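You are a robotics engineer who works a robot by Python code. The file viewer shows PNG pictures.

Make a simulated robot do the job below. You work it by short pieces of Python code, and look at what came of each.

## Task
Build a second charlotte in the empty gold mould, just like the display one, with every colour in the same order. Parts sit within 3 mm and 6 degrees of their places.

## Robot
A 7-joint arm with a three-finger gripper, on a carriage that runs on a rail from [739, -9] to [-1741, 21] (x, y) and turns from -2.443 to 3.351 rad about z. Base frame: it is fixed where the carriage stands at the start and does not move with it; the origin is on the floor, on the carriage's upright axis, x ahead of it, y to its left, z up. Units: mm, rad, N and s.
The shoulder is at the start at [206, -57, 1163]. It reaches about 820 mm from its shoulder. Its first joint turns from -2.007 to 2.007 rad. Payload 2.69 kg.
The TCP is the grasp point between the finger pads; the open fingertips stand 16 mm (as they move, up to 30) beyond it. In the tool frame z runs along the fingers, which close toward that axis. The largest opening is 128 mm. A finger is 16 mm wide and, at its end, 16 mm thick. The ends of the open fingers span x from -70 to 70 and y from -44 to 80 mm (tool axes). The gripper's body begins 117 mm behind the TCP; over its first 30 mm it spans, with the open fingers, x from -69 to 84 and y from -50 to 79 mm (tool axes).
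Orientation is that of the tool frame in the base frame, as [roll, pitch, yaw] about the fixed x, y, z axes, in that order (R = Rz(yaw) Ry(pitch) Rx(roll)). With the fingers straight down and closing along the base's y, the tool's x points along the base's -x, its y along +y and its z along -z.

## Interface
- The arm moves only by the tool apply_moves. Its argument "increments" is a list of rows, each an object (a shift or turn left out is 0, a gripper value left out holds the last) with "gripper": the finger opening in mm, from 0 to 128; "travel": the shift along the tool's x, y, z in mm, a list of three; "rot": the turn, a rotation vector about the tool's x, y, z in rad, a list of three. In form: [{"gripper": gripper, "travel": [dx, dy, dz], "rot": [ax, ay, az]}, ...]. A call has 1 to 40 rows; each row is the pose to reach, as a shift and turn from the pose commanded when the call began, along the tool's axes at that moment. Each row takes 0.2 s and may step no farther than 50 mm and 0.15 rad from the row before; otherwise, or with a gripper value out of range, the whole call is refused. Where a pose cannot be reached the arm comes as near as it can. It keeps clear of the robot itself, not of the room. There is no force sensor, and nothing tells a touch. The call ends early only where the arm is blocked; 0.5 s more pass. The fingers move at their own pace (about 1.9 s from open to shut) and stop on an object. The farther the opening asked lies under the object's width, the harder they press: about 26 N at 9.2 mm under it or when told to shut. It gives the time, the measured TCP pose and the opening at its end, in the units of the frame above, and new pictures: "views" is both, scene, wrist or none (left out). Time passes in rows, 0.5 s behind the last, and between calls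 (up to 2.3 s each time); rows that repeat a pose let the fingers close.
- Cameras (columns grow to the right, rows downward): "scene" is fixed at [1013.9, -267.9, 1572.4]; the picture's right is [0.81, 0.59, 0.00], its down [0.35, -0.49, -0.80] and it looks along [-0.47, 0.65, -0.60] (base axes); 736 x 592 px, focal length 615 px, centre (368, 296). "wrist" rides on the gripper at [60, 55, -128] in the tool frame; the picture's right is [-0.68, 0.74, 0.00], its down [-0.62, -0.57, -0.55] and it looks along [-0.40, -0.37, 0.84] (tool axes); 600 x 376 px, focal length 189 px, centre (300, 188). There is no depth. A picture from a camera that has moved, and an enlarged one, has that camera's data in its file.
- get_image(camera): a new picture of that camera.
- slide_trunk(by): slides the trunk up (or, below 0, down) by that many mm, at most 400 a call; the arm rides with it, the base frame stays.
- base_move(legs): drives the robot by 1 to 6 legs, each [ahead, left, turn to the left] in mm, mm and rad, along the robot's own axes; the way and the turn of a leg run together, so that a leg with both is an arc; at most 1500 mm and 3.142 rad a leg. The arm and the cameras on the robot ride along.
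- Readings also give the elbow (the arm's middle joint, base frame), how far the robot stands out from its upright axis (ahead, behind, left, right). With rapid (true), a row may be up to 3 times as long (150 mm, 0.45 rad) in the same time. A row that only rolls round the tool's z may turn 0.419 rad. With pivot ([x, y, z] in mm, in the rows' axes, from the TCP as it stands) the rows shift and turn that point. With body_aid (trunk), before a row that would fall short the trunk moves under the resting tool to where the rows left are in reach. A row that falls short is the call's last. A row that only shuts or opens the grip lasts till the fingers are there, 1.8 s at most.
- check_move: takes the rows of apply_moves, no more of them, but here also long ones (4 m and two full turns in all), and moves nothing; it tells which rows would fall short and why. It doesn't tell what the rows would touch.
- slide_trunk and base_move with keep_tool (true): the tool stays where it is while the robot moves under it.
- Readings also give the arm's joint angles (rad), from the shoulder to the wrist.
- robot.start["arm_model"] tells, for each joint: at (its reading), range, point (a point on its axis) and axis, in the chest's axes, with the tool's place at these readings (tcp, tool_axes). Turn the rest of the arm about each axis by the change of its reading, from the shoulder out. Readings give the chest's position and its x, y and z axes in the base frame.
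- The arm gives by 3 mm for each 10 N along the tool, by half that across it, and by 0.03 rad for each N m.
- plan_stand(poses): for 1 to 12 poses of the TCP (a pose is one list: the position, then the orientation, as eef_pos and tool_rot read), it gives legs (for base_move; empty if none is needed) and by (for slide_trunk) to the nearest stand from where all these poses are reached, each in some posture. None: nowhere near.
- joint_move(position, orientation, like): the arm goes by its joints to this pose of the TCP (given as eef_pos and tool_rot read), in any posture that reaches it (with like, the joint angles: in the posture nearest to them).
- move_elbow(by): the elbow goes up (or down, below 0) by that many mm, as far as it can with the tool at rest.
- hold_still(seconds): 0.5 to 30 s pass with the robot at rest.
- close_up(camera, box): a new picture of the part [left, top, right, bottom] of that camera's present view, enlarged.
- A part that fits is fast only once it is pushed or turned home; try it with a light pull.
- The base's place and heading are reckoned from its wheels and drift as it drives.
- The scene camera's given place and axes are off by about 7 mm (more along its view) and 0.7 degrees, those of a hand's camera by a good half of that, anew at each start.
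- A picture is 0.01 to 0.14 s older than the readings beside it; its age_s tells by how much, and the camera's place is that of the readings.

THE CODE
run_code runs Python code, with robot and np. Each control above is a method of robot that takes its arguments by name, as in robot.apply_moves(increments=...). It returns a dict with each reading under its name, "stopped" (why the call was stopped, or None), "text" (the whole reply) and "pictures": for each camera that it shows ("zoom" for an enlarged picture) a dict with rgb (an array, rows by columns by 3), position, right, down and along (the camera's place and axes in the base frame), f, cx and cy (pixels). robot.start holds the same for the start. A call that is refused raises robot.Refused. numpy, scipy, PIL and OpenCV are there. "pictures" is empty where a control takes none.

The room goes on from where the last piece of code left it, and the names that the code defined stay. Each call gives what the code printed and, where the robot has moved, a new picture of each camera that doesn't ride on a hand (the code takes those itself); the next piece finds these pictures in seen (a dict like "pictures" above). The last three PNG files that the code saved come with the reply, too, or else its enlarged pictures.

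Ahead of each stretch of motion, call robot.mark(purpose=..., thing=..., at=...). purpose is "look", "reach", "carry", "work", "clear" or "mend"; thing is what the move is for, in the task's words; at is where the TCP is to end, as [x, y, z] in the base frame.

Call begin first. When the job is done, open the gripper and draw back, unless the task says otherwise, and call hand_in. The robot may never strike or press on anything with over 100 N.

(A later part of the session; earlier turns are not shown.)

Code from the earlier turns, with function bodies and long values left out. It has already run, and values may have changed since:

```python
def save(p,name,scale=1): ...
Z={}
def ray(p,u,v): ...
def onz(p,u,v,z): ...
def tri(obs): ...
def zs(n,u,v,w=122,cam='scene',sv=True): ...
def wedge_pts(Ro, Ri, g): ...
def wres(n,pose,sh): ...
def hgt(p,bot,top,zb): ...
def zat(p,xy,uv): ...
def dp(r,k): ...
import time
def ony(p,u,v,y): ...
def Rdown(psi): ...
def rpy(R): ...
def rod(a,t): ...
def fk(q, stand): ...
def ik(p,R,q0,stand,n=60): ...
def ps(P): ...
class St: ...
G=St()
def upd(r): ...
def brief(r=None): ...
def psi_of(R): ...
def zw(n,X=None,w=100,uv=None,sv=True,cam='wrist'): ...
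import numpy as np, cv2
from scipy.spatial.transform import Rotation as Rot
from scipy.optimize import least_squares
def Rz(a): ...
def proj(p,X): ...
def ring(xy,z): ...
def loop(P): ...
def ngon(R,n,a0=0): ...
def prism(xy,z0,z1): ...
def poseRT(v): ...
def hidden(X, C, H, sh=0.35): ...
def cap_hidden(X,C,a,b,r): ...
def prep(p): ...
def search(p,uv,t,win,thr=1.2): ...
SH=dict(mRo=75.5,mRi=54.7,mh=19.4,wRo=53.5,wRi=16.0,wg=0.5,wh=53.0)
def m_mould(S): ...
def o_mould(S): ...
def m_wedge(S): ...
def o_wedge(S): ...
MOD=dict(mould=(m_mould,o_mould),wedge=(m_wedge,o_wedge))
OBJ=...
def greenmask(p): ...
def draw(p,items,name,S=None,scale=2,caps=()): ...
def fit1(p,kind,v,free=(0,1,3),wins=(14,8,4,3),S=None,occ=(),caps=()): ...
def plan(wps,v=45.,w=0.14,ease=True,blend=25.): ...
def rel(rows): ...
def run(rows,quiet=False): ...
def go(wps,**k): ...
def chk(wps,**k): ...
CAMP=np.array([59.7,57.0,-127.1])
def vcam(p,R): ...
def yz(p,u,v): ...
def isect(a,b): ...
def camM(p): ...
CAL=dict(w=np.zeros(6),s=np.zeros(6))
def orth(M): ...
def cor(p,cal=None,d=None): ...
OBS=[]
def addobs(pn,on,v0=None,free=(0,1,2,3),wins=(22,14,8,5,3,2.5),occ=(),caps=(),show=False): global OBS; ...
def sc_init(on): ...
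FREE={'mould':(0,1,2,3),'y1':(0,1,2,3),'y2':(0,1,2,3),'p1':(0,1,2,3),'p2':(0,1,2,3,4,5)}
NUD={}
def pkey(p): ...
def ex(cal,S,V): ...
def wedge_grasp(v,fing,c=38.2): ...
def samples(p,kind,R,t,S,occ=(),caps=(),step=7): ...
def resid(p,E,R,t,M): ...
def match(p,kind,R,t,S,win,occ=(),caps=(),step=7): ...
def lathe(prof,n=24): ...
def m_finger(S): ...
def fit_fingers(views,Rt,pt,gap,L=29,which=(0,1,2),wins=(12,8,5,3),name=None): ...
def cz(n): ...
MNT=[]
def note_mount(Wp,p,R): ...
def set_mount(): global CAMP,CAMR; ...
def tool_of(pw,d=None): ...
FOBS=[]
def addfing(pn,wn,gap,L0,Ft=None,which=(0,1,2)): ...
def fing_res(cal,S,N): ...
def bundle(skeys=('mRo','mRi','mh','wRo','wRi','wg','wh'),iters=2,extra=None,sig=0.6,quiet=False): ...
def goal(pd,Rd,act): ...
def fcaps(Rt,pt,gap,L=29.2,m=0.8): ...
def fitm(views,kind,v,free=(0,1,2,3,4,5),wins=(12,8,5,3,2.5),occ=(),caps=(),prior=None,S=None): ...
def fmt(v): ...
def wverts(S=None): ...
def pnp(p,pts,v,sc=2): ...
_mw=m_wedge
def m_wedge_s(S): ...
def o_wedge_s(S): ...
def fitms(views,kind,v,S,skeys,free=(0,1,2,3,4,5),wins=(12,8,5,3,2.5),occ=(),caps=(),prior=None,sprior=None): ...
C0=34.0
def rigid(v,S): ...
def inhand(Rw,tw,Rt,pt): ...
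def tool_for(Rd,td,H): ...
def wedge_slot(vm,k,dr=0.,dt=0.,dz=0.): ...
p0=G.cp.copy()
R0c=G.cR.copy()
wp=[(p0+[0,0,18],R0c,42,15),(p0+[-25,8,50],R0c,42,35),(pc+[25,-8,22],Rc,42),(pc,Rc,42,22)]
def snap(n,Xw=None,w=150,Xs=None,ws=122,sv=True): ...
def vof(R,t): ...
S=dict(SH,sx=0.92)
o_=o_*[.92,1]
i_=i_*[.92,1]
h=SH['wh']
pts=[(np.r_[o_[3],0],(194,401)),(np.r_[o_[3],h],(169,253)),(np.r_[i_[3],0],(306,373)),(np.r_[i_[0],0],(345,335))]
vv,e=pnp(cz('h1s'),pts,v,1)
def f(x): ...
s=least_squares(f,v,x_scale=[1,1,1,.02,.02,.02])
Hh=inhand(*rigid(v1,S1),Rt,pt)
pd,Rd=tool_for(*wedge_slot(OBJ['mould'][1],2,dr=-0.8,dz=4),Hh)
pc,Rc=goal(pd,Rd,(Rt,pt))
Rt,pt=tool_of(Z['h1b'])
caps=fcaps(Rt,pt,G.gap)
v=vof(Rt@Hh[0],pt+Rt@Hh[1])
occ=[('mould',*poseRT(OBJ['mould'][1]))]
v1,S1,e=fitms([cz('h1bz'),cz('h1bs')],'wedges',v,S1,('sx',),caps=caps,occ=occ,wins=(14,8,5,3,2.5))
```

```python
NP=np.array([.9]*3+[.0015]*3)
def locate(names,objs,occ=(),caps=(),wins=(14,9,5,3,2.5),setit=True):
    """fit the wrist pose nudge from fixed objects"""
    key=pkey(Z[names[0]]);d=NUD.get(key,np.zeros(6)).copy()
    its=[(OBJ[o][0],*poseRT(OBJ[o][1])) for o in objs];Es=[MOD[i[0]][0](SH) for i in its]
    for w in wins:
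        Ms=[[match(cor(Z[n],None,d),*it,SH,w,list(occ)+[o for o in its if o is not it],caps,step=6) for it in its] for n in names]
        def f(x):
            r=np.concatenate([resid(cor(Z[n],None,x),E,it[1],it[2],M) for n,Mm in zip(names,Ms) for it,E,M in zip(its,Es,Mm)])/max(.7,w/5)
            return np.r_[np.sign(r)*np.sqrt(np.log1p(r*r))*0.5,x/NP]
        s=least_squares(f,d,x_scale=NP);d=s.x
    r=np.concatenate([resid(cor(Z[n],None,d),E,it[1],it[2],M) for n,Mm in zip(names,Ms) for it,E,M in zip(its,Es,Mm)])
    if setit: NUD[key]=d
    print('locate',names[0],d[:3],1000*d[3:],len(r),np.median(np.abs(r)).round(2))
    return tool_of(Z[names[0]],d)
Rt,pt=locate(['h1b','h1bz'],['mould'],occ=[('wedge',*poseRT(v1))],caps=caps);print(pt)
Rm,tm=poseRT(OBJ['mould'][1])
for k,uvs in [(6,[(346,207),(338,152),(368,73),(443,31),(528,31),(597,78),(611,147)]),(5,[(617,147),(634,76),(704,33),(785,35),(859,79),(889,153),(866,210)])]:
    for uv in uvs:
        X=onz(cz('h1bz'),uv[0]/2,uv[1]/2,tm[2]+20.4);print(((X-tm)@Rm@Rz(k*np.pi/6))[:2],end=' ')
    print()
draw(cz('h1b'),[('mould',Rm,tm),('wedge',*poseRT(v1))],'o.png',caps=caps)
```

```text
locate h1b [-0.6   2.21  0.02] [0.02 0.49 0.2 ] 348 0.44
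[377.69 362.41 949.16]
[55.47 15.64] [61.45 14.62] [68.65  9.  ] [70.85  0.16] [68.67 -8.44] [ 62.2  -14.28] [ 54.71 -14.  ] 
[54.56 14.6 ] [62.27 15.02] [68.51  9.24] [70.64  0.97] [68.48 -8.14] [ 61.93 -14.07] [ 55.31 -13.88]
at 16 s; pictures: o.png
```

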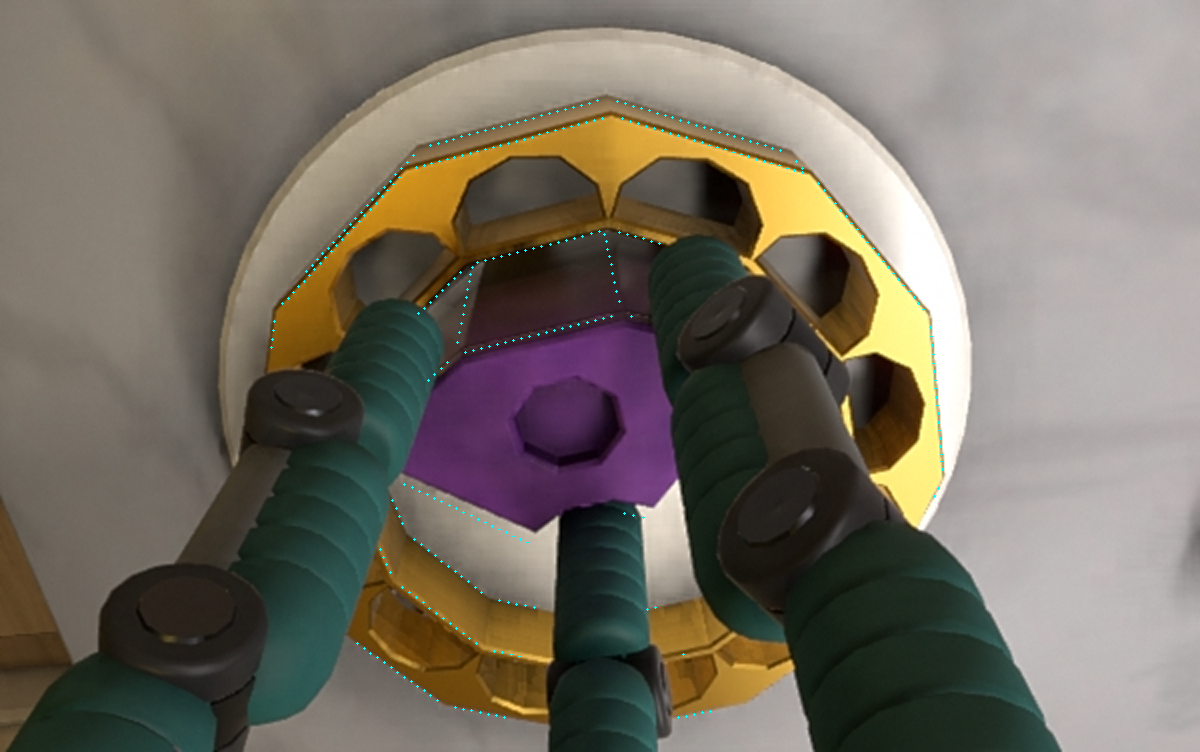

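```python
SH.update(k0=54.8,k0y=14.1,k1=62.0,k1y=14.4,k2=68.5,k2y=8.6,k3=70.6)
def pocket(S): return np.array([[S['k0'],-S['k0y']],[S['k1'],-S['k1y']],[S['k2'],-S['k2y']],[S['k3'],0],[S['k2'],S['k2y']],[S['k1'],S['k1y']],[S['k0'],S['k0y']]])
_mm=m_mould
def m_mould2(S):
    P=np.array(loop(ring(pocket(S),S['mh'])))[[1,2,3,4,6]]
    return np.concatenate([_mm(S)]+[P@Rz(k*np.pi/6).T for k in range(12)])
MOD['mould']=(m_mould2,o_mould)
Rt,pt=locate(['h1b','h1bz'],['mould'],occ=[('wedge',*poseRT(v1))],caps=caps,wins=(4,3,2.5));caps=fcaps(Rt,pt,G.gap)
v=vof(Rt@Hh[0],pt+Rt@Hh[1])
v1,S1,e=fitms([cz('h1bz'),cz('h1bs')],'wedges',v,S1,('sx',),caps=caps,occ=occ,wins=(10,6,4,3,2.5));print(fmt(v),fmt(v1),S1['sx'],e)
def relslot(R,t,k):
    Rs,ts=wedge_slot(OBJ['mould'][1],k);return fmt(vof(Rs.T@R,Rs.T@(t-ts)))
print(relslot(*rigid(v1,S1),2))
draw(cz('h1bz'),[('wedges',*poseRT(v1))]+occ,'o.png',S=S1,caps=caps)
```

```text
locate h1b [-0.57  2.29  0.24] [ 0.6   0.7  -1.19] 576 0.36
[384.73 365.39 873.98] [-171.27    0.19    0.21] [384.4  364.33 873.14] [-172.08    0.29    0.57] 0.9168894374581013 [(108, 0.28), (129, 0.29)]
[-2.38 -0.5   3.22] [-0.48 -0.37 -0.52]
Traceback (most recent call last):
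  File "code23", line 6, in samples
    if kind not in SIL: return _samples_edges(p,kind,R,t,S,occ,caps,step)
                               ~~~~~~~~~~~~~~^^^^^^^^^^^^^^^^^^^^^^^^^^^^
  File "code15", line 76, in samples
    E=MOD[kind][0](S);W=E@R.T+t;C=np.array(p['position'],float);H,Wd=p['rgb'].shape[:2]
  File "code35", line 6, in m_mould2
    P=np.array(loop(ring(pocket(S),S['mh'])))[[1,2,3,4,6]]
                         ~~~~~~^^^
  File "code35", line 3, in pocket
    def pocket(S): return np.array([[S['k0'],-S['k0y']],[S['k1'],-S['k1y']],[S['k2'],-S['k2y']],[S['k3'],0],[S['k2'],S['k2y']],[S['k1'],S['k1y']],[S['k0'],S['k0y']]])
                                     ~^^^^^^
KeyError: 'k0'
at 16 s; pictures: none, as the robot has not moved
```

```python
S1=dict(SH,sx=S1['sx'])
Hh=inhand(*rigid(v1,S1),Rt,pt)
pd,Rd=tool_for(*wedge_slot(OBJ['mould'][1],2,dr=0.5,dz=-0.3),Hh)
pc,Rc=goal(pd,Rd,(Rt,pt));print(pc-G.cp)
d=pc-G.cp
go([(G.cp+[d[0],d[1],-1.5],Rc,None,4),(pc,Rc,None,3)],w=0.03,ease=False)
def held_wedge(n,Hh,S1,k,others=(),scene=True,wins=(10,6,4,3,2.5)):
    snap(n,w=230,Xs=[*OBJ['mould'][1][:2],905],sv=False,ws=122 if scene else 0);zw(n+'z',G.p+G.R@[0,0,30],130,sv=False)
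    Rt,pt=tool_of(Z[n]);pt=(pt+G.p)/2;caps=fcaps(Rt,pt,G.gap,m=2)
    NUD[pkey(Z[n])]=np.r_[pt-tool_of(Z[n])[1],0,0,0]
    Rt,pt=locate([n,n+'z'],['mould']+list(others),occ=[('wedge',Rt@Hh[0],pt+Rt@Hh[1])],caps=caps);caps=fcaps(Rt,pt,G.gap)
    v=vof(Rt@Hh[0],pt+Rt@Hh[1]);occ=[(OBJ[o][0],*poseRT(OBJ[o][1])) for o in ['mould']+list(others)]
    views=[cz(n+'z')]+([cz(n+'s')] if scene else [])
    v1,S1,e=fitms(views,'wedges',v,dict(SH,sx=S1['sx']),('sx',),caps=caps,occ=occ,wins=wins,prior=np.array([1.5,1.5,1.5,.03,.03,.03]),sprior=0.02)
    print('tool',pt,'vs cmd',pt-G.cp,'| sx',round(S1['sx'],3),e,'| rel slot',relslot(*rigid(v1,S1),k))
    H2=inhand(*rigid(v1,S1),Rt,pt);print('in hand',H2[1],'change',H2[1]-Hh[1],np.degrees(Rot.from_matrix(H2[0]@Hh[0].T).as_rotvec()))
    for j,p in enumerate(views): draw(p,[('wedges',*poseRT(v1))]+occ,'o%d.png'%j,S=S1,caps=caps)
    return Rt,pt,H2,S1,v1
Rt,pt,Hh,S1,v1=held_wedge('h1c',Hh,S1,2)
```

```text
[-3.51 -0.6  -3.58]
t 16.4 p [374.4 361.1 947. ] err [-0.14  0.88  0.23] rerr(mrad) [ 2.1  3.7 -4.8] gap 42.7 q [ 0.56 -1.65  0.53  2.1  -0.02  0.56  0.78] stop None
locate h1c [-0.22  0.95  0.46] [-0.52 -0.46 -0.77] 491 0.41
tool [374.38 361.86 947.49] vs cmd [-0.15  1.63  0.72] | sx 0.913 [(92, 0.3), (122, 0.29)] | rel slot [0.32 0.1  1.7 ] [-0.19  0.04  0.09]
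in hand [-9.31 -8.16 75.28] change [-0.1  -0.02 -0.31] [ 0.14 -0.14 -0.35]
at 16 s; pictures: scene, o0.png, o1.png
```

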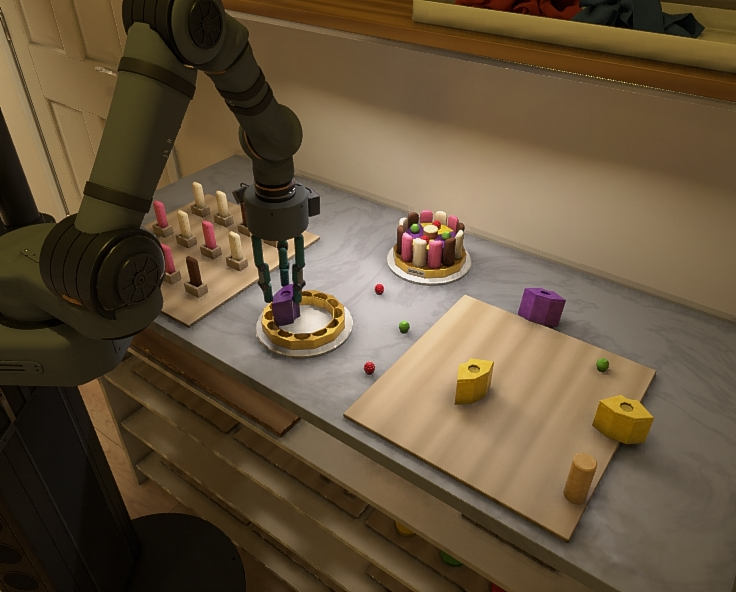

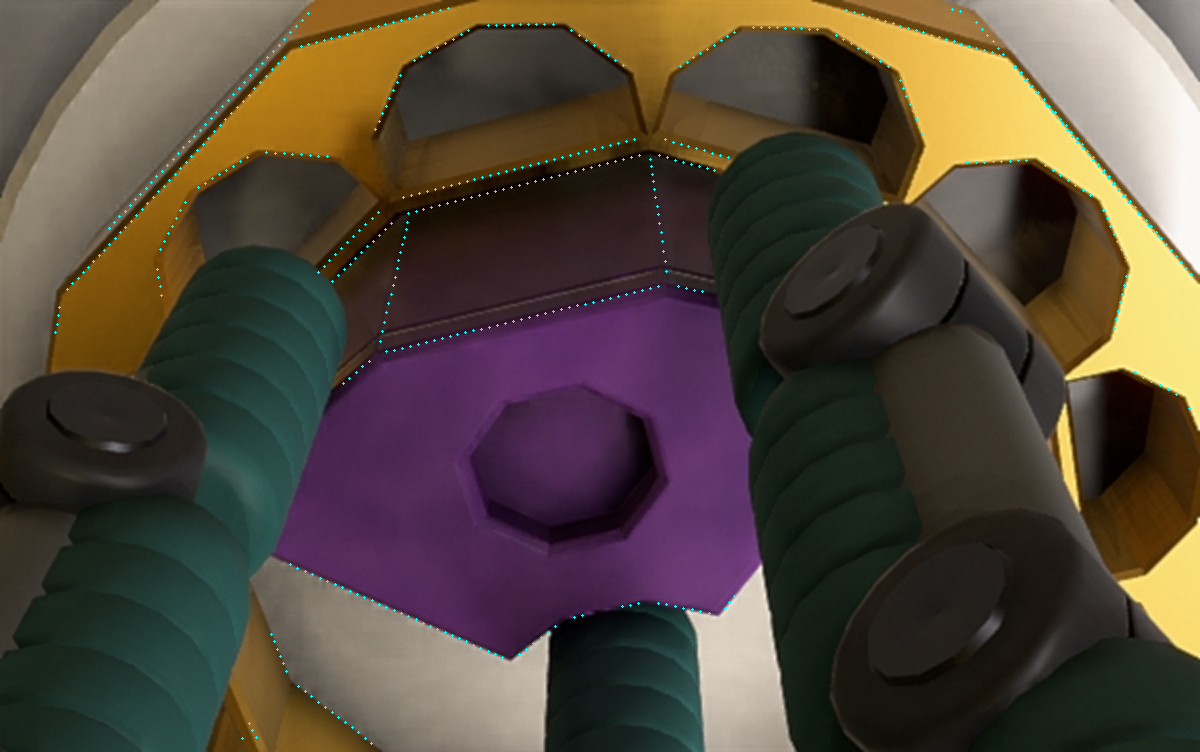

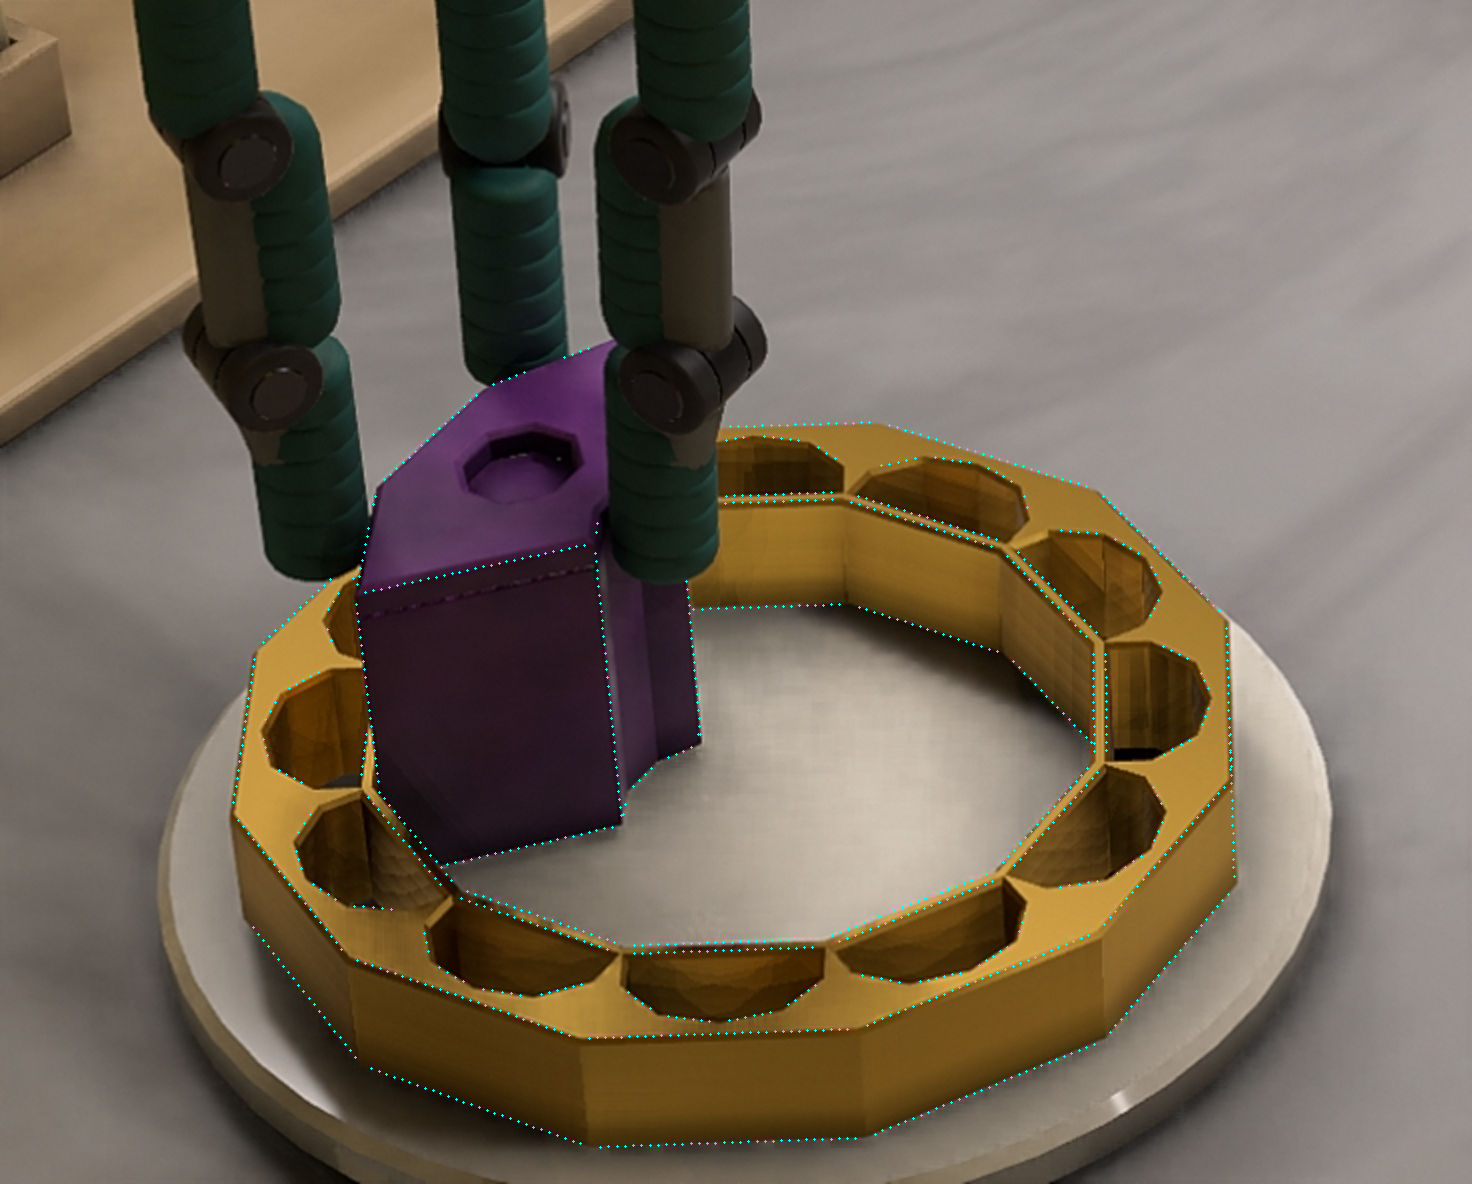

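```python
ZW=1.7
robot.mark(purpose='clear',thing='near purple wedge',at=list(G.cp+[0,0,25]))
Rg,top,up=wedge_grasp(OBJ['y1'][1],1,38.95);print(np.degrees(psi_of(Rg)))
p0=G.cp.copy();R0c=G.cR.copy()
run([(p0,R0c,53)]+plan([(p0+[0,0,24],R0c,53,16)]))
snap('r1',w=230,Xs=[*OBJ['mould'][1][:2],905],sv=False);zw('r1z',G.p+G.R@[0,0,55],130,sv=False)
Rt,pt=tool_of(Z['r1']);caps=fcaps(Rt,pt,G.gap,m=2)
OBJ['P1']=['wedge',vof(*wedge_slot(OBJ['mould'][1],2,0.3,0.1,ZW))];FREE['P1']=(0,1,2,3)
Rt,pt=locate(['r1','r1z'],['mould'],occ=[('wedge',*poseRT(OBJ['P1'][1]))],caps=caps);caps=fcaps(Rt,pt,G.gap);print(pt-G.cp)
occ=[('mould',*poseRT(OBJ['mould'][1]))]
v1,S1,e=fitms([cz('r1z'),cz('r1s')],'wedges',OBJ['P1'][1],SH,('sx',),caps=caps,occ=occ,wins=(10,6,4,3,2.5));print(S1['sx'],e,relslot(*poseRT(v1),2));OBJ['P1'][1]=v1
for j,p in enumerate([cz('r1z'),cz('r1s')]): draw(p,[('wedges',*poseRT(v1))]+occ,'o%d.png'%j,S=S1,caps=caps)
```

```text
38.94924390271806
t 18.0 p [374.2 362.1 970. ] err [-0.34  1.88 -0.77] rerr(mrad) [-1.1  1.3 -5.7] gap 52.9 q [ 0.54 -1.63  0.46  2.09 -0.07  0.65  0.78] stop None
locate r1 [-0.75  1.94  0.17] [ 0.01 -0.06 -0.16] 597 0.31
[-0.01  2.18 -0.35]
0.9918159955766964 [(114, 0.27), (160, 0.39)] [-0.62  0.84  2.16] [0.05 0.99 1.09]
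at 18 s; pictures: scene, o0.png, o1.png
```

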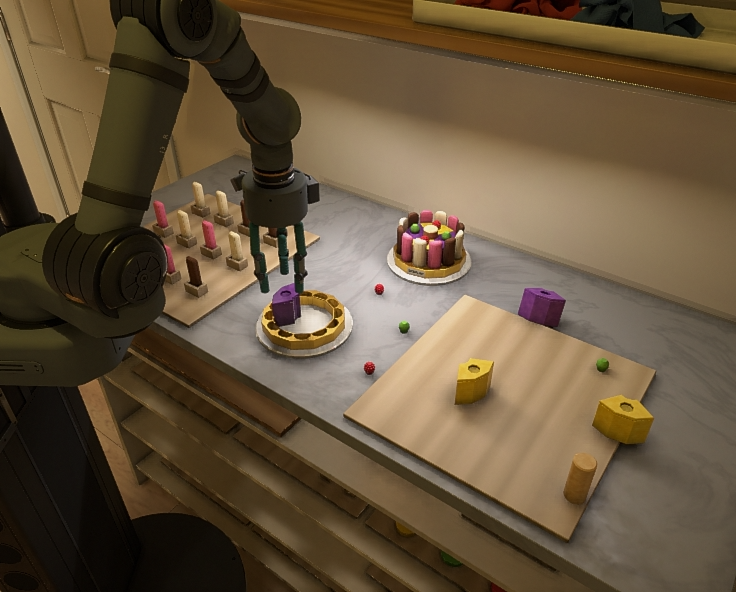

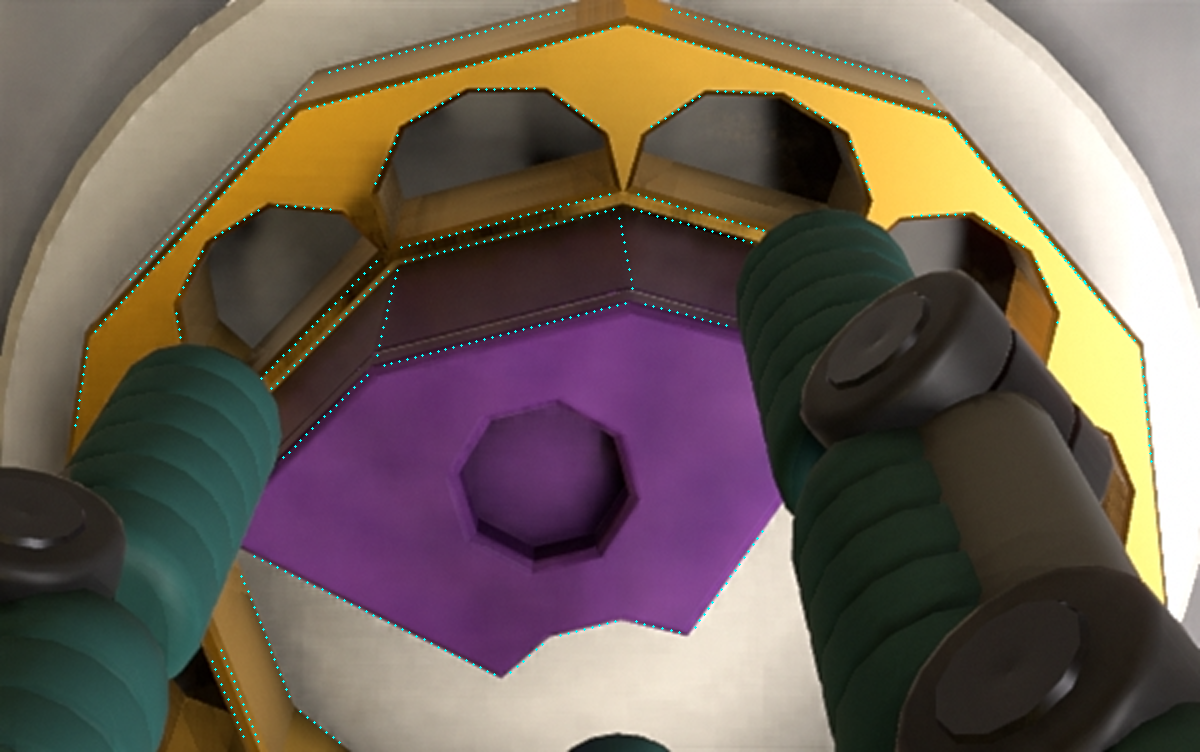

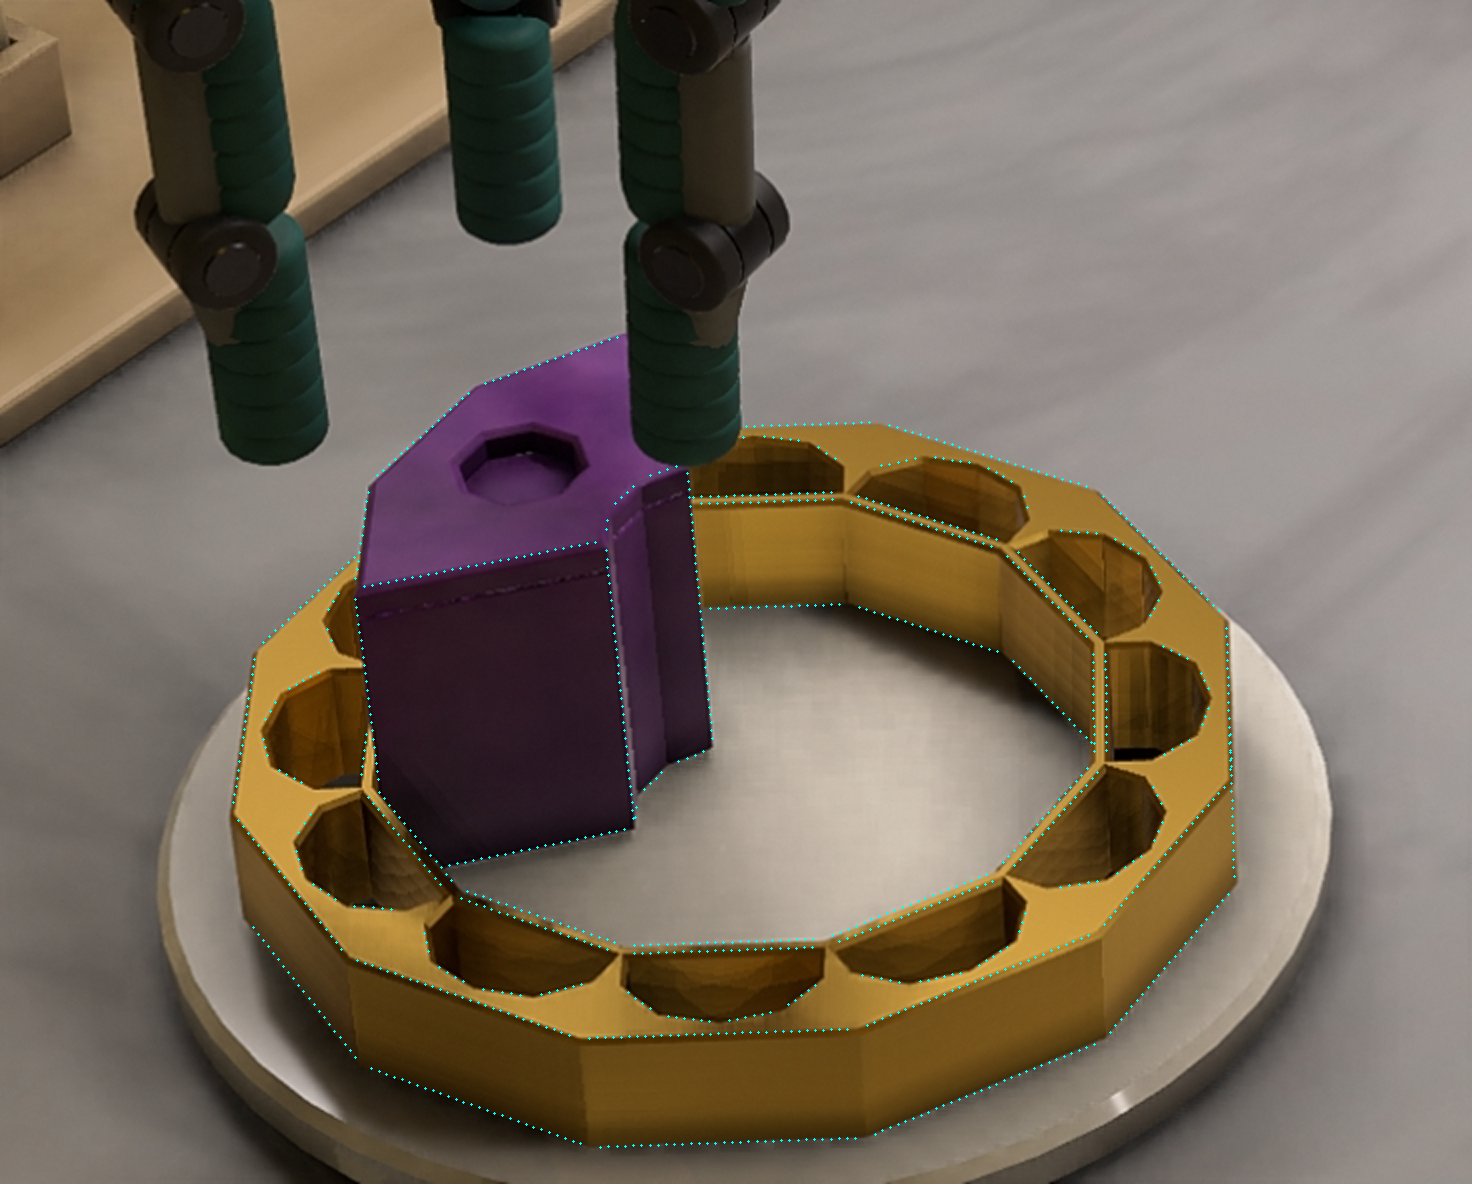

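```python
def cam_prior(k):
    # expected nudge and its spread: mean of camera reading and TCP reading
    for n,p in Z.items():
        if p['rgb'].shape[0]==376 and pkey(p)==k and 'tcp' in p:
            Rt,pt=tool_of(p);return np.r_[(p['tcp']-pt)/2,Rot.from_matrix(p['Rt']@Rt.T).as_rotvec()*0.2]
    return np.zeros(6)
NP=np.array([.65]*3+[.0009]*3)
def bundle(skeys=('mRo','mRi','mh','wRo','wRi','wg','wh'),iters=2,extra=None,sig=0.6,quiet=False):
    from scipy.sparse import lil_matrix
    skeys=tuple(skeys)+tuple(sorted({o[3] for o in FOBS}))+('fdr','fr')
    for it in range(iters):
        ons=sorted({o[1] for o in OBS});keys=sorted(({pkey(Z[o[0]]) for o in OBS}|{pkey(Z[o[1]]) for o in FOBS})-{None});PR={k:cam_prior(k) for k in keys}
        x0=np.r_[CAL['w'],CAL['s'],[SH[k] for k in skeys]];sc=[1,1,1,.003,.003,.003]*2+[.3]*len(skeys);off={}
        for on in ons: off[on]=len(x0);x0=np.r_[x0,OBJ[on][1][list(FREE[on])]];sc+=list(np.array([1,1,1,.01,.01,.01])[list(FREE[on])])
        for k in keys: off[k]=len(x0);x0=np.r_[x0,NUD.get(k,np.zeros(6))];sc+=[.4]*3+[.001]*3
        def unpack(x):
            cal=dict(w=x[:6],s=x[6:12]);S=dict(SH,**dict(zip(skeys,x[12:])));V={}
            for on in ons: v=OBJ[on][1].copy();v[list(FREE[on])]=x[off[on]:off[on]+len(FREE[on])];V[on]=v
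            return cal,S,V,{k:x[off[k]:off[k]+6] for k in keys}
        def f(x):
            cal,S,V,N=unpack(x);Es={k:MOD[k][0](S) for k in {OBJ[on][0] for on in ons}};r=[]
            for pn,on,M,occ,caps in OBS:
                p=cor(Z[pn],cal,N.get(pkey(Z[pn])));e=resid(p,Es[OBJ[on][0]],*poseRT(V[on]),M)/sig
                r.append(np.sign(e)*np.sqrt(np.log1p(e*e))*min(1,np.sqrt(40/max(len(e),1))))
            r+=[cal['w']/([3]*3+[.005]*3),cal['s']/([6]*3+[.01]*3)]+[(N[k]-PR[k])/NP for k in keys]+[fing_res(cal,S,N)]
            if extra: r.append(extra(cal,S,V))
            return np.concatenate(r)
        s=least_squares(f,x0,x_scale=np.array(sc),max_nfev=20)
        cal,S,V,N=unpack(s.x);CAL.update(cal);SH.update(S);NUD.update(N)
        for on in ons: OBJ[on][1]=V[on]
        for o in OBS: o[2]=match(cz(o[0]),OBJ[o[1]][0],*poseRT(OBJ[o[1]][1]),SH,2.5,o[3],o[4])
    sd=np.sqrt(np.diag(np.linalg.pinv(s.jac.T@s.jac)))
    print('w',CAL['w'][:3],1000*CAL['w'][3:],'sd',sd[:3],1000*sd[3:6]);print('s',CAL['s'][:3],1000*CAL['s'][3:]);print({k:round(float(SH[k]),2) for k in skeys})
    for on in ons: print(on,OBJ[on][1][:3],np.degrees(OBJ[on][1][3:]),'sd',sd[off[on]:off[on]+3])
    if not quiet:
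        for k in keys: print('nudge',NUD[k][:3],1000*NUD[k][3:],'prior',PR[k][:3])
        print([(o[0],round(float(np.median(np.abs(resid(cz(o[0]),MOD[OBJ[o[1]][0]][0](SH),*poseRT(OBJ[o[1]][1]),o[2])))),2)) for o in OBS])
def obs(pn,on,occ=(),caps=(),win=3):
    global OBS;OBS=[o for o in OBS if (o[0],o[1])!=(pn,on)]+[[pn,on,match(cz(pn),OBJ[on][0],*poseRT(OBJ[on][1]),SH,win,occ,caps),occ,caps]]
set_mount();print(CAMP,np.std([m[0] for m in MNT],0))
def it(o): return (OBJ[o][0],*poseRT(OBJ[o][1]))
for o in list(OBS):
    if o[1]=='mould': obs(o[0],'mould')
FREE['P1']=(0,1,2,3,4,5)
for pn in ('r1','r1z','r1s'):
    obs(pn,'mould',[it('P1')],caps);obs(pn,'P1',[it('mould')],caps)
addfing('r1','r1',52.9,29.5);addfing('r1s','r1',52.9,29.5)
KK=('mRo','mRi','mh','wRo','wRi','wg','wh','k0','k1','k1y','k2','k2y','k3')
t=time.time();bundle(KK,extra=ex);print(time.time()-t,relslot(*poseRT(OBJ['P1'][1]),2))
```

```text
[  59.83   56.07 -127.31] [0.44 1.24 0.45]
w [ 4.35 -1.28  2.91] [ 1.11  0.43 -3.54] sd [0.12 0.83 1.23] [0.77 0.68 0.56]
s [ 0.23 -0.98  0.88] [5.71 0.05 6.14]
{'mRo': 75.25, 'mRi': 54.92, 'mh': 20.42, 'wRo': 54.4, 'wRi': 17.43, 'wg': 1.5, 'wh': 52.62, 'k0': 54.51, 'k1': -466.34, 'k1y': 488.33, 'k2': 68.24, 'k2y': 8.52, 'k3': 70.38, 'L128': 14.33, 'L53': 27.82, 'L64': 27.35, 'fdr': 0.1, 'fr': 7.84}
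P1 [382.86 362.86 873.98] [-171.42    0.      0.01] sd [0.41 0.41 1.55]
mould [412.09 367.31 872.09] [8.42 0.   0.  ] sd [0.37 0.4  1.56]
p1 [729.85 247.93 872.79] [-130.23    0.      0.  ] sd [0.47 0.44 1.55]
p2 [750.7  628.7  868.94] [-79.63 -14.78   0.3 ] sd [0.51 0.7  1.58]
y1 [737.3  385.43 872.95] [-21.05   0.     0.  ] sd [0.44 0.47 1.56]
y2 [954.52 444.01 872.72] [-81.54   0.     0.  ] sd [0.67 0.64 1.57]
nudge [ 0.53 -0.69 -0.06] [-0.29  0.02 -0.61] prior [ 0.15 -0.43  0.31]
nudge [-0.35  0.92  0.35] [-0.24 -0.36  0.04] prior [-0.39  0.52 -0.03]
nudge [ 0.39  0.56 -0.23] [-0.03  0.66  1.  ] prior [ 0.79  0.21 -0.12]
nudge [-0.55 -0.79  0.52] [ 0.61 -0.51 -0.08] prior [-0.55 -0.28  0.41]
[('y1', 0.24), ('y2', 0.55), ('p1', 0.46), ('p2', 0.29), ('c1_w', 0.27), ('c1_w', 0.12), ('c2_p1', 0.17), ('c2_p2', 0.29), ('c3_p1', 0.39), ('c3_p2', 0.49), ('mould', 0.53), ('c1_m', 0.73), ('c2_m', 0.45), ('r1', 0.43), ('r1', 0.26), ('r1z', 0.32), ('r1z', 0.15), ('r1s', 0.55), ('r1s', 0.13)]
63.40996694564819 [-0.43  0.13  1.89] [ 0.17 -0.01 -0.01]
at 18 s; pictures: none, as the robot has not moved
```

```python
SH.update(k1=62.0,k1y=14.3)
for o in list(OBS):
    if o[1]=='mould': obs(o[0],'mould',o[3],o[4])
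def ex(cal,S,V): return np.array([(V['y1'][2]-V['p1'][2])/0.2,(V['y2'][2]-V['p1'][2])/0.2,(S['L128']-16.3)/0.3,(S['wRo']-53.9)/0.02])
FREE['P1']=(0,1,2,3);OBJ['P1'][1][4:]=0
KK=('mRo','mRi','mh','wRo','wRi','wg','wh','k0','k1y','k2','k2y','k3')
t=time.time();bundle(KK,extra=ex,quiet=True);print(time.time()-t,relslot(*poseRT(OBJ['P1'][1]),2))
```

```text
w [ 4.4  -2.24  4.44] [ 0.98  0.11 -3.64] sd [0.12 0.29 0.39] [0.75 0.67 0.55]
s [0.43 0.34 2.83] [ 5.76 -0.12  6.18]
{'mRo': 75.18, 'mRi': 54.9, 'mh': 20.38, 'wRo': 53.9, 'wRi': 16.98, 'wg': 1.17, 'wh': 52.59, 'k0': 54.47, 'k1y': 13.9, 'k2': 68.12, 'k2y': 8.77, 'k3': 70.32, 'L128': 16.23, 'L53': 29.52, 'L64': 29.02, 'fdr': 0.07, 'fr': 7.83}
P1 [382.47 362.89 872.41] [-171.47    0.      0.  ] sd [0.38 0.36 0.54]
mould [412.13 367.44 870.53] [8.44 0.   0.  ] sd [0.36 0.36 0.54]
p1 [729.37 247.71 871.31] [-130.3    0.     0. ] sd [0.41 0.4  0.59]
p2 [750.61 627.96 867.6 ] [-79.73 -14.77   0.28] sd [0.5  0.56 0.62]
y1 [737.6  385.3  871.43] [-21.07   0.     0.  ] sd [0.45 0.42 0.59]
y2 [954.21 443.45 871.25] [-81.53   0.     0.  ] sd [0.61 0.56 0.62]
56.32823157310486 [0.01 0.15 1.88] [0.09 0.   0.  ]
at 18 s; pictures: none, as the robot has not moved
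```

```python
Rg,top,up=wedge_grasp(OBJ['y1'][1],1,38.9)
robot.mark(purpose='reach',thing='middle yellow wedge',at=list(top+up*5))
hp=top+up*44
go([((G.cp+hp)/2+[0,0,12],Rot.from_rotvec(Rot.from_matrix(Rg@G.cR.T).as_rotvec()/2).as_matrix()@G.cR,62),(hp,Rg,62)])
def prior_pose(n):
    k=pkey(Z[n]);NUD[k]=cam_prior(k);return tool_of(Z[n],NUD[k])
def look_obj(n,on,w=140,others=(),scene=False):
    X=poseRT(OBJ[on][1]);X=X[1]+X[0][:,2]*30
    snap(n,X,w,Xs=X,ws=100 if scene else 0,sv=False)
    Rt,pt=prior_pose(n);caps=fcaps(Rt,pt,G.gap,m=1.5)
    Rt,pt=locate([n],[on],caps=caps,wins=(16,10,6,4,3,2.5));print('tool-cmd',pt-G.cp,1000*Rot.from_matrix(Rt@G.cR.T).as_rotvec())
    draw(cz(n),[it(on)],'o.png',caps=caps);return Rt,pt
act=look_obj('c4','y1')
```

```text
t 21.1 p [745.1 381.1 965.9] err [-0.81 -1.   -2.12] rerr(mrad) [ 0.6  2.5 -2.2] gap 61.7 q [ 0.43 -0.63  0.88  1.25 -0.33  1.2   1.35] stop None
locate c4 [ 0.75 -0.93 -0.64] [ 0.08 -0.22 -0.06] 186 0.26
tool-cmd [-1.95 -0.88 -2.55] [0.98 2.13 0.02]
at 21 s; pictures: scene, o.png
```

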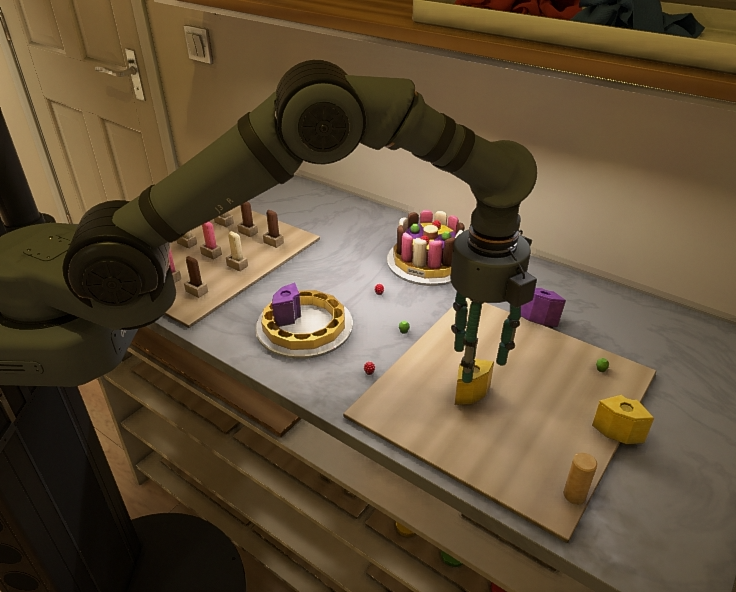

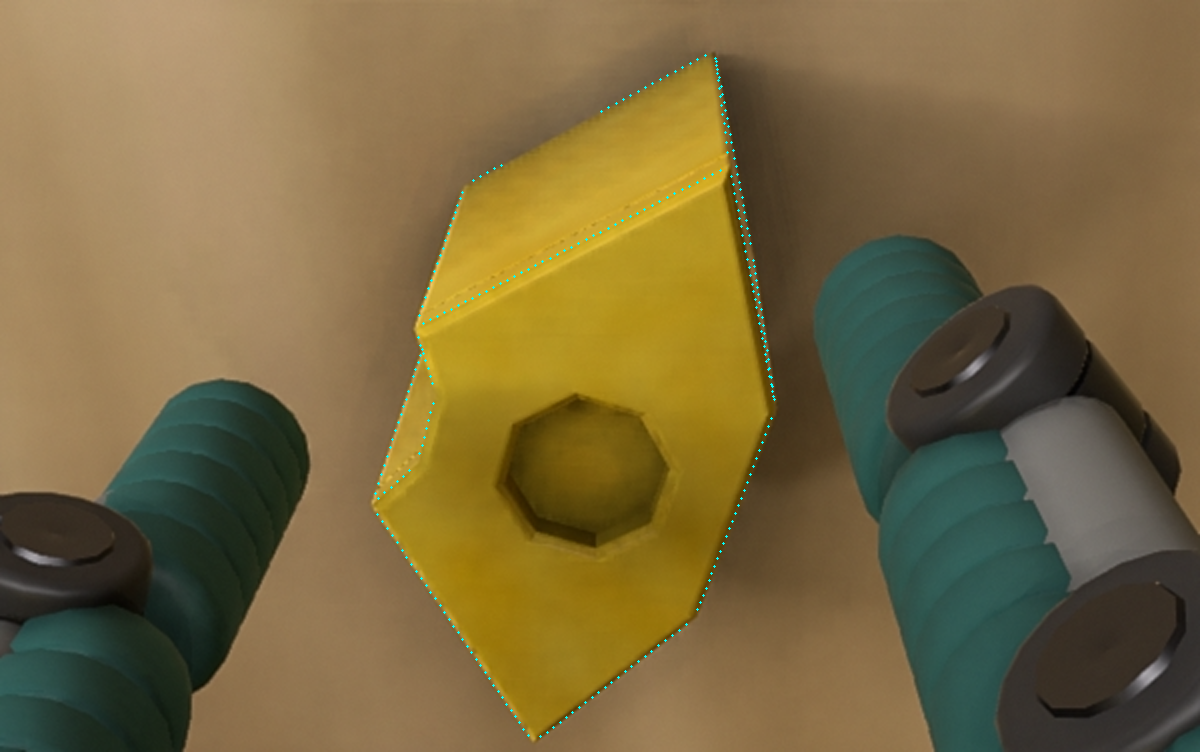

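```python
def grasp_wedge(on,fing,act,n):
    Rg,top,up=wedge_grasp(OBJ[on][1],fing,38.9)
    pc,Rc=goal(top+up*5.0,Rg,act)
    run(plan([(pc+up*27,Rc,56,16),(pc,Rc,56,14)])+[(pc,Rc,39)])
    snap(n,G.p+G.R@[0,0,15],150,ws=0,sv=False)
    Rt,pt=prior_pose(n);caps=fcaps(Rt,pt,G.gap,m=1.5)
    # the wedge sits centred in the fingers
    Hn=inhand(*poseRT(OBJ[on][1]),Rg,top+up*5.0);Rw,tw=Rt@Hn[0],pt+Rt@Hn[1]
    v=vof(Rw,tw+Rw@[(C0-30)*0.14,0,0])
    v1,S1,e=fitms([cz(n)],'wedges',v,dict(SH,sx=0.86),('sx',),caps=caps,wins=(12,8,5,3,2.5),prior=np.array([1.,1,.7,.02,.01,.01]),sprior=0.015)
    H=inhand(*rigid(v1,S1),Rt,pt);print('sx',S1['sx'].round(3),e,'in hand',H[1],'nominal',Hn[1],np.degrees(Rot.from_matrix(H[0]@Hn[0].T).as_rotvec()))
    draw(cz(n),[('wedges',*poseRT(v1))],'o.png',S=S1,caps=caps)
    return H,S1
Hh,S1=grasp_wedge('y1',1,act,'g2')
```

```text
t 23.1 p [747.1 381.6 931.1] err [-0.75 -1.39 -0.47] rerr(mrad) [ 1.5  4.6 -2.2] gap 41.9 q [ 0.47 -0.68  0.96  1.23 -0.3   1.11  1.39] stop None
sx 0.881 [(129, 0.64)] in hand [ 8.39 -4.77 59.41] nominal [ 7.71 -4.45 57.59] [-0.95  1.29 -0.01]
at 23 s; pictures: scene, o.png
```

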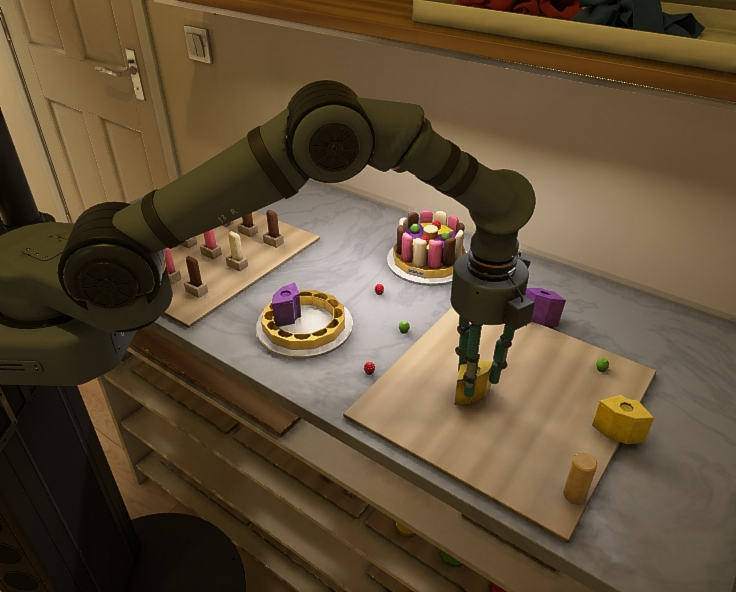

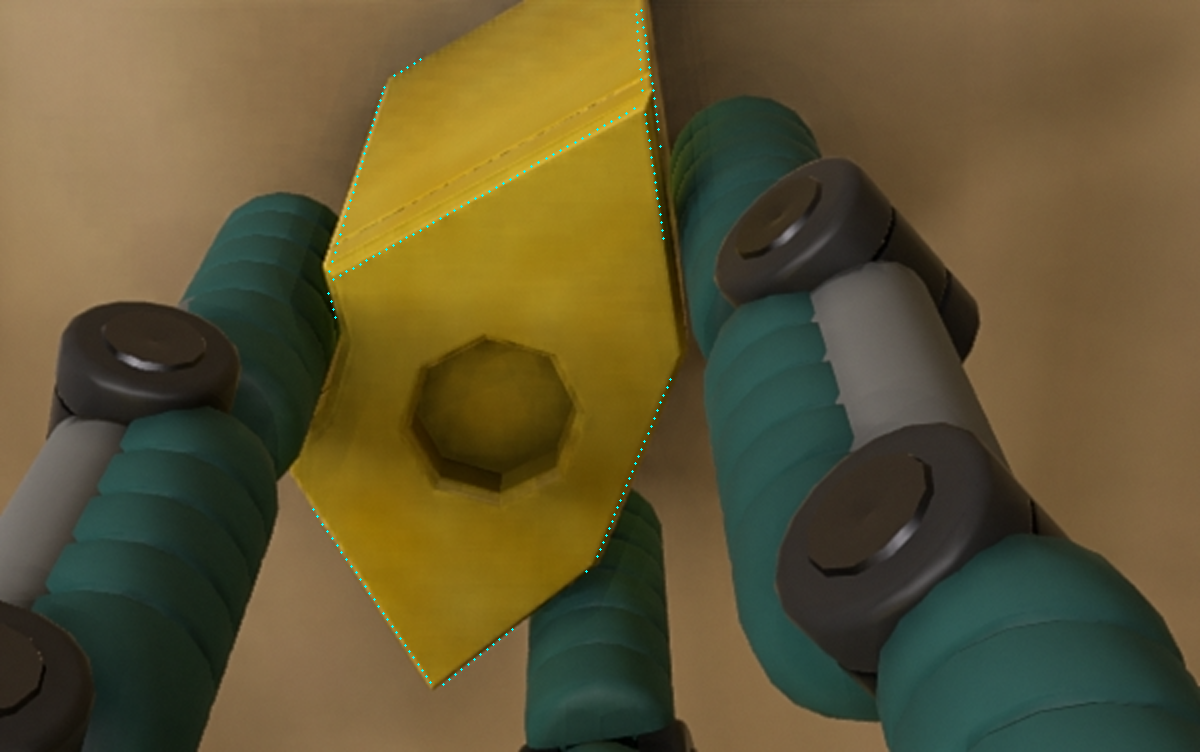

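```python
SH.update(wb=1.2,wbz=1.0,dx=34.5,dR=11.3,dr_=10.0,dd=5.0)
def inset(P,b):
    out=[];n=len(P)
    for k in range(n):
        a,c,d=P[k-1],P[k],P[(k+1)%n];n1=np.array([-(c-a)[1],(c-a)[0]]);n1/=np.linalg.norm(n1);n2=np.array([-(d-c)[1],(d-c)[0]]);n2/=np.linalg.norm(n2)
        out.append(c+b*(n1+n2)/(1+n1@n2))
    return np.array(out)
def m_wedge2(S):
    o,i=wedge_pts(S['wRo'],S['wRi'],S['wg']);P=np.r_[o,i[::-1]]-[30,0];h=S['wh']
    E=loop(ring(inset(P,S['wb']),h+S['wbz']))+loop(ring(ngon(S['dR'],8,np.pi/8)+[S['dx']-30,0],h+S['wbz']))+loop(ring(ngon(S['dr_'],8,np.pi/8)+[S['dx']-30,0],h+0.01))
    return np.concatenate([_mw(S),np.array(E)])
MOD['wedge']=(m_wedge2,o_wedge)
MOD['wedges']=(lambda S:m_wedge2(S)*[S['sx'],S['sy'],S['sz']],o_wedge_s)
S2=dict(SH)
for pn,on in [('c4','y1'),('c3_p1','p1'),('r1z','P1'),('y1','y1')]:
    v,S2_,e=fitms([cz(pn)],'wedge',OBJ[on][1],S2,('wb','dx','dR','dr_'),free=(0,1),wins=(4,3,2.5,2),caps=fcaps(*tool_of(Z[pn],NUD[pkey(Z[pn])]),Z[pn]['gap']) if pn!='y1' else ())
    print(pn,v[:2]-OBJ[on][1][:2],[round(S2_[k],2) for k in('wb','dx','dR','dr_')],e)
    if pn in('c4','r1z'):draw(cz(pn),[('wedge',*poseRT(v))],'o_%s.png'%pn,S=S2_)
```

```text
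c4 [ 0.03 -0.03] [np.float64(0.99), np.float64(34.24), np.float64(11.29), np.float64(9.66)] [(414, 0.33)]
c3_p1 [0.05 0.04] [np.float64(0.69), np.float64(34.81), np.float64(10.43), np.float64(9.25)] [(341, 0.32)]
r1z [0.06 0.04] [np.float64(0.59), np.float64(34.86), np.float64(10.28), np.float64(9.29)] [(332, 0.31)]
y1 [ 0.06 -0.09] [np.float64(0.95), np.float64(34.13), np.float64(10.82), np.float64(9.85)] [(647, 0.44)]
at 23 s; pictures: o_c4.png, o_r1z.png
```

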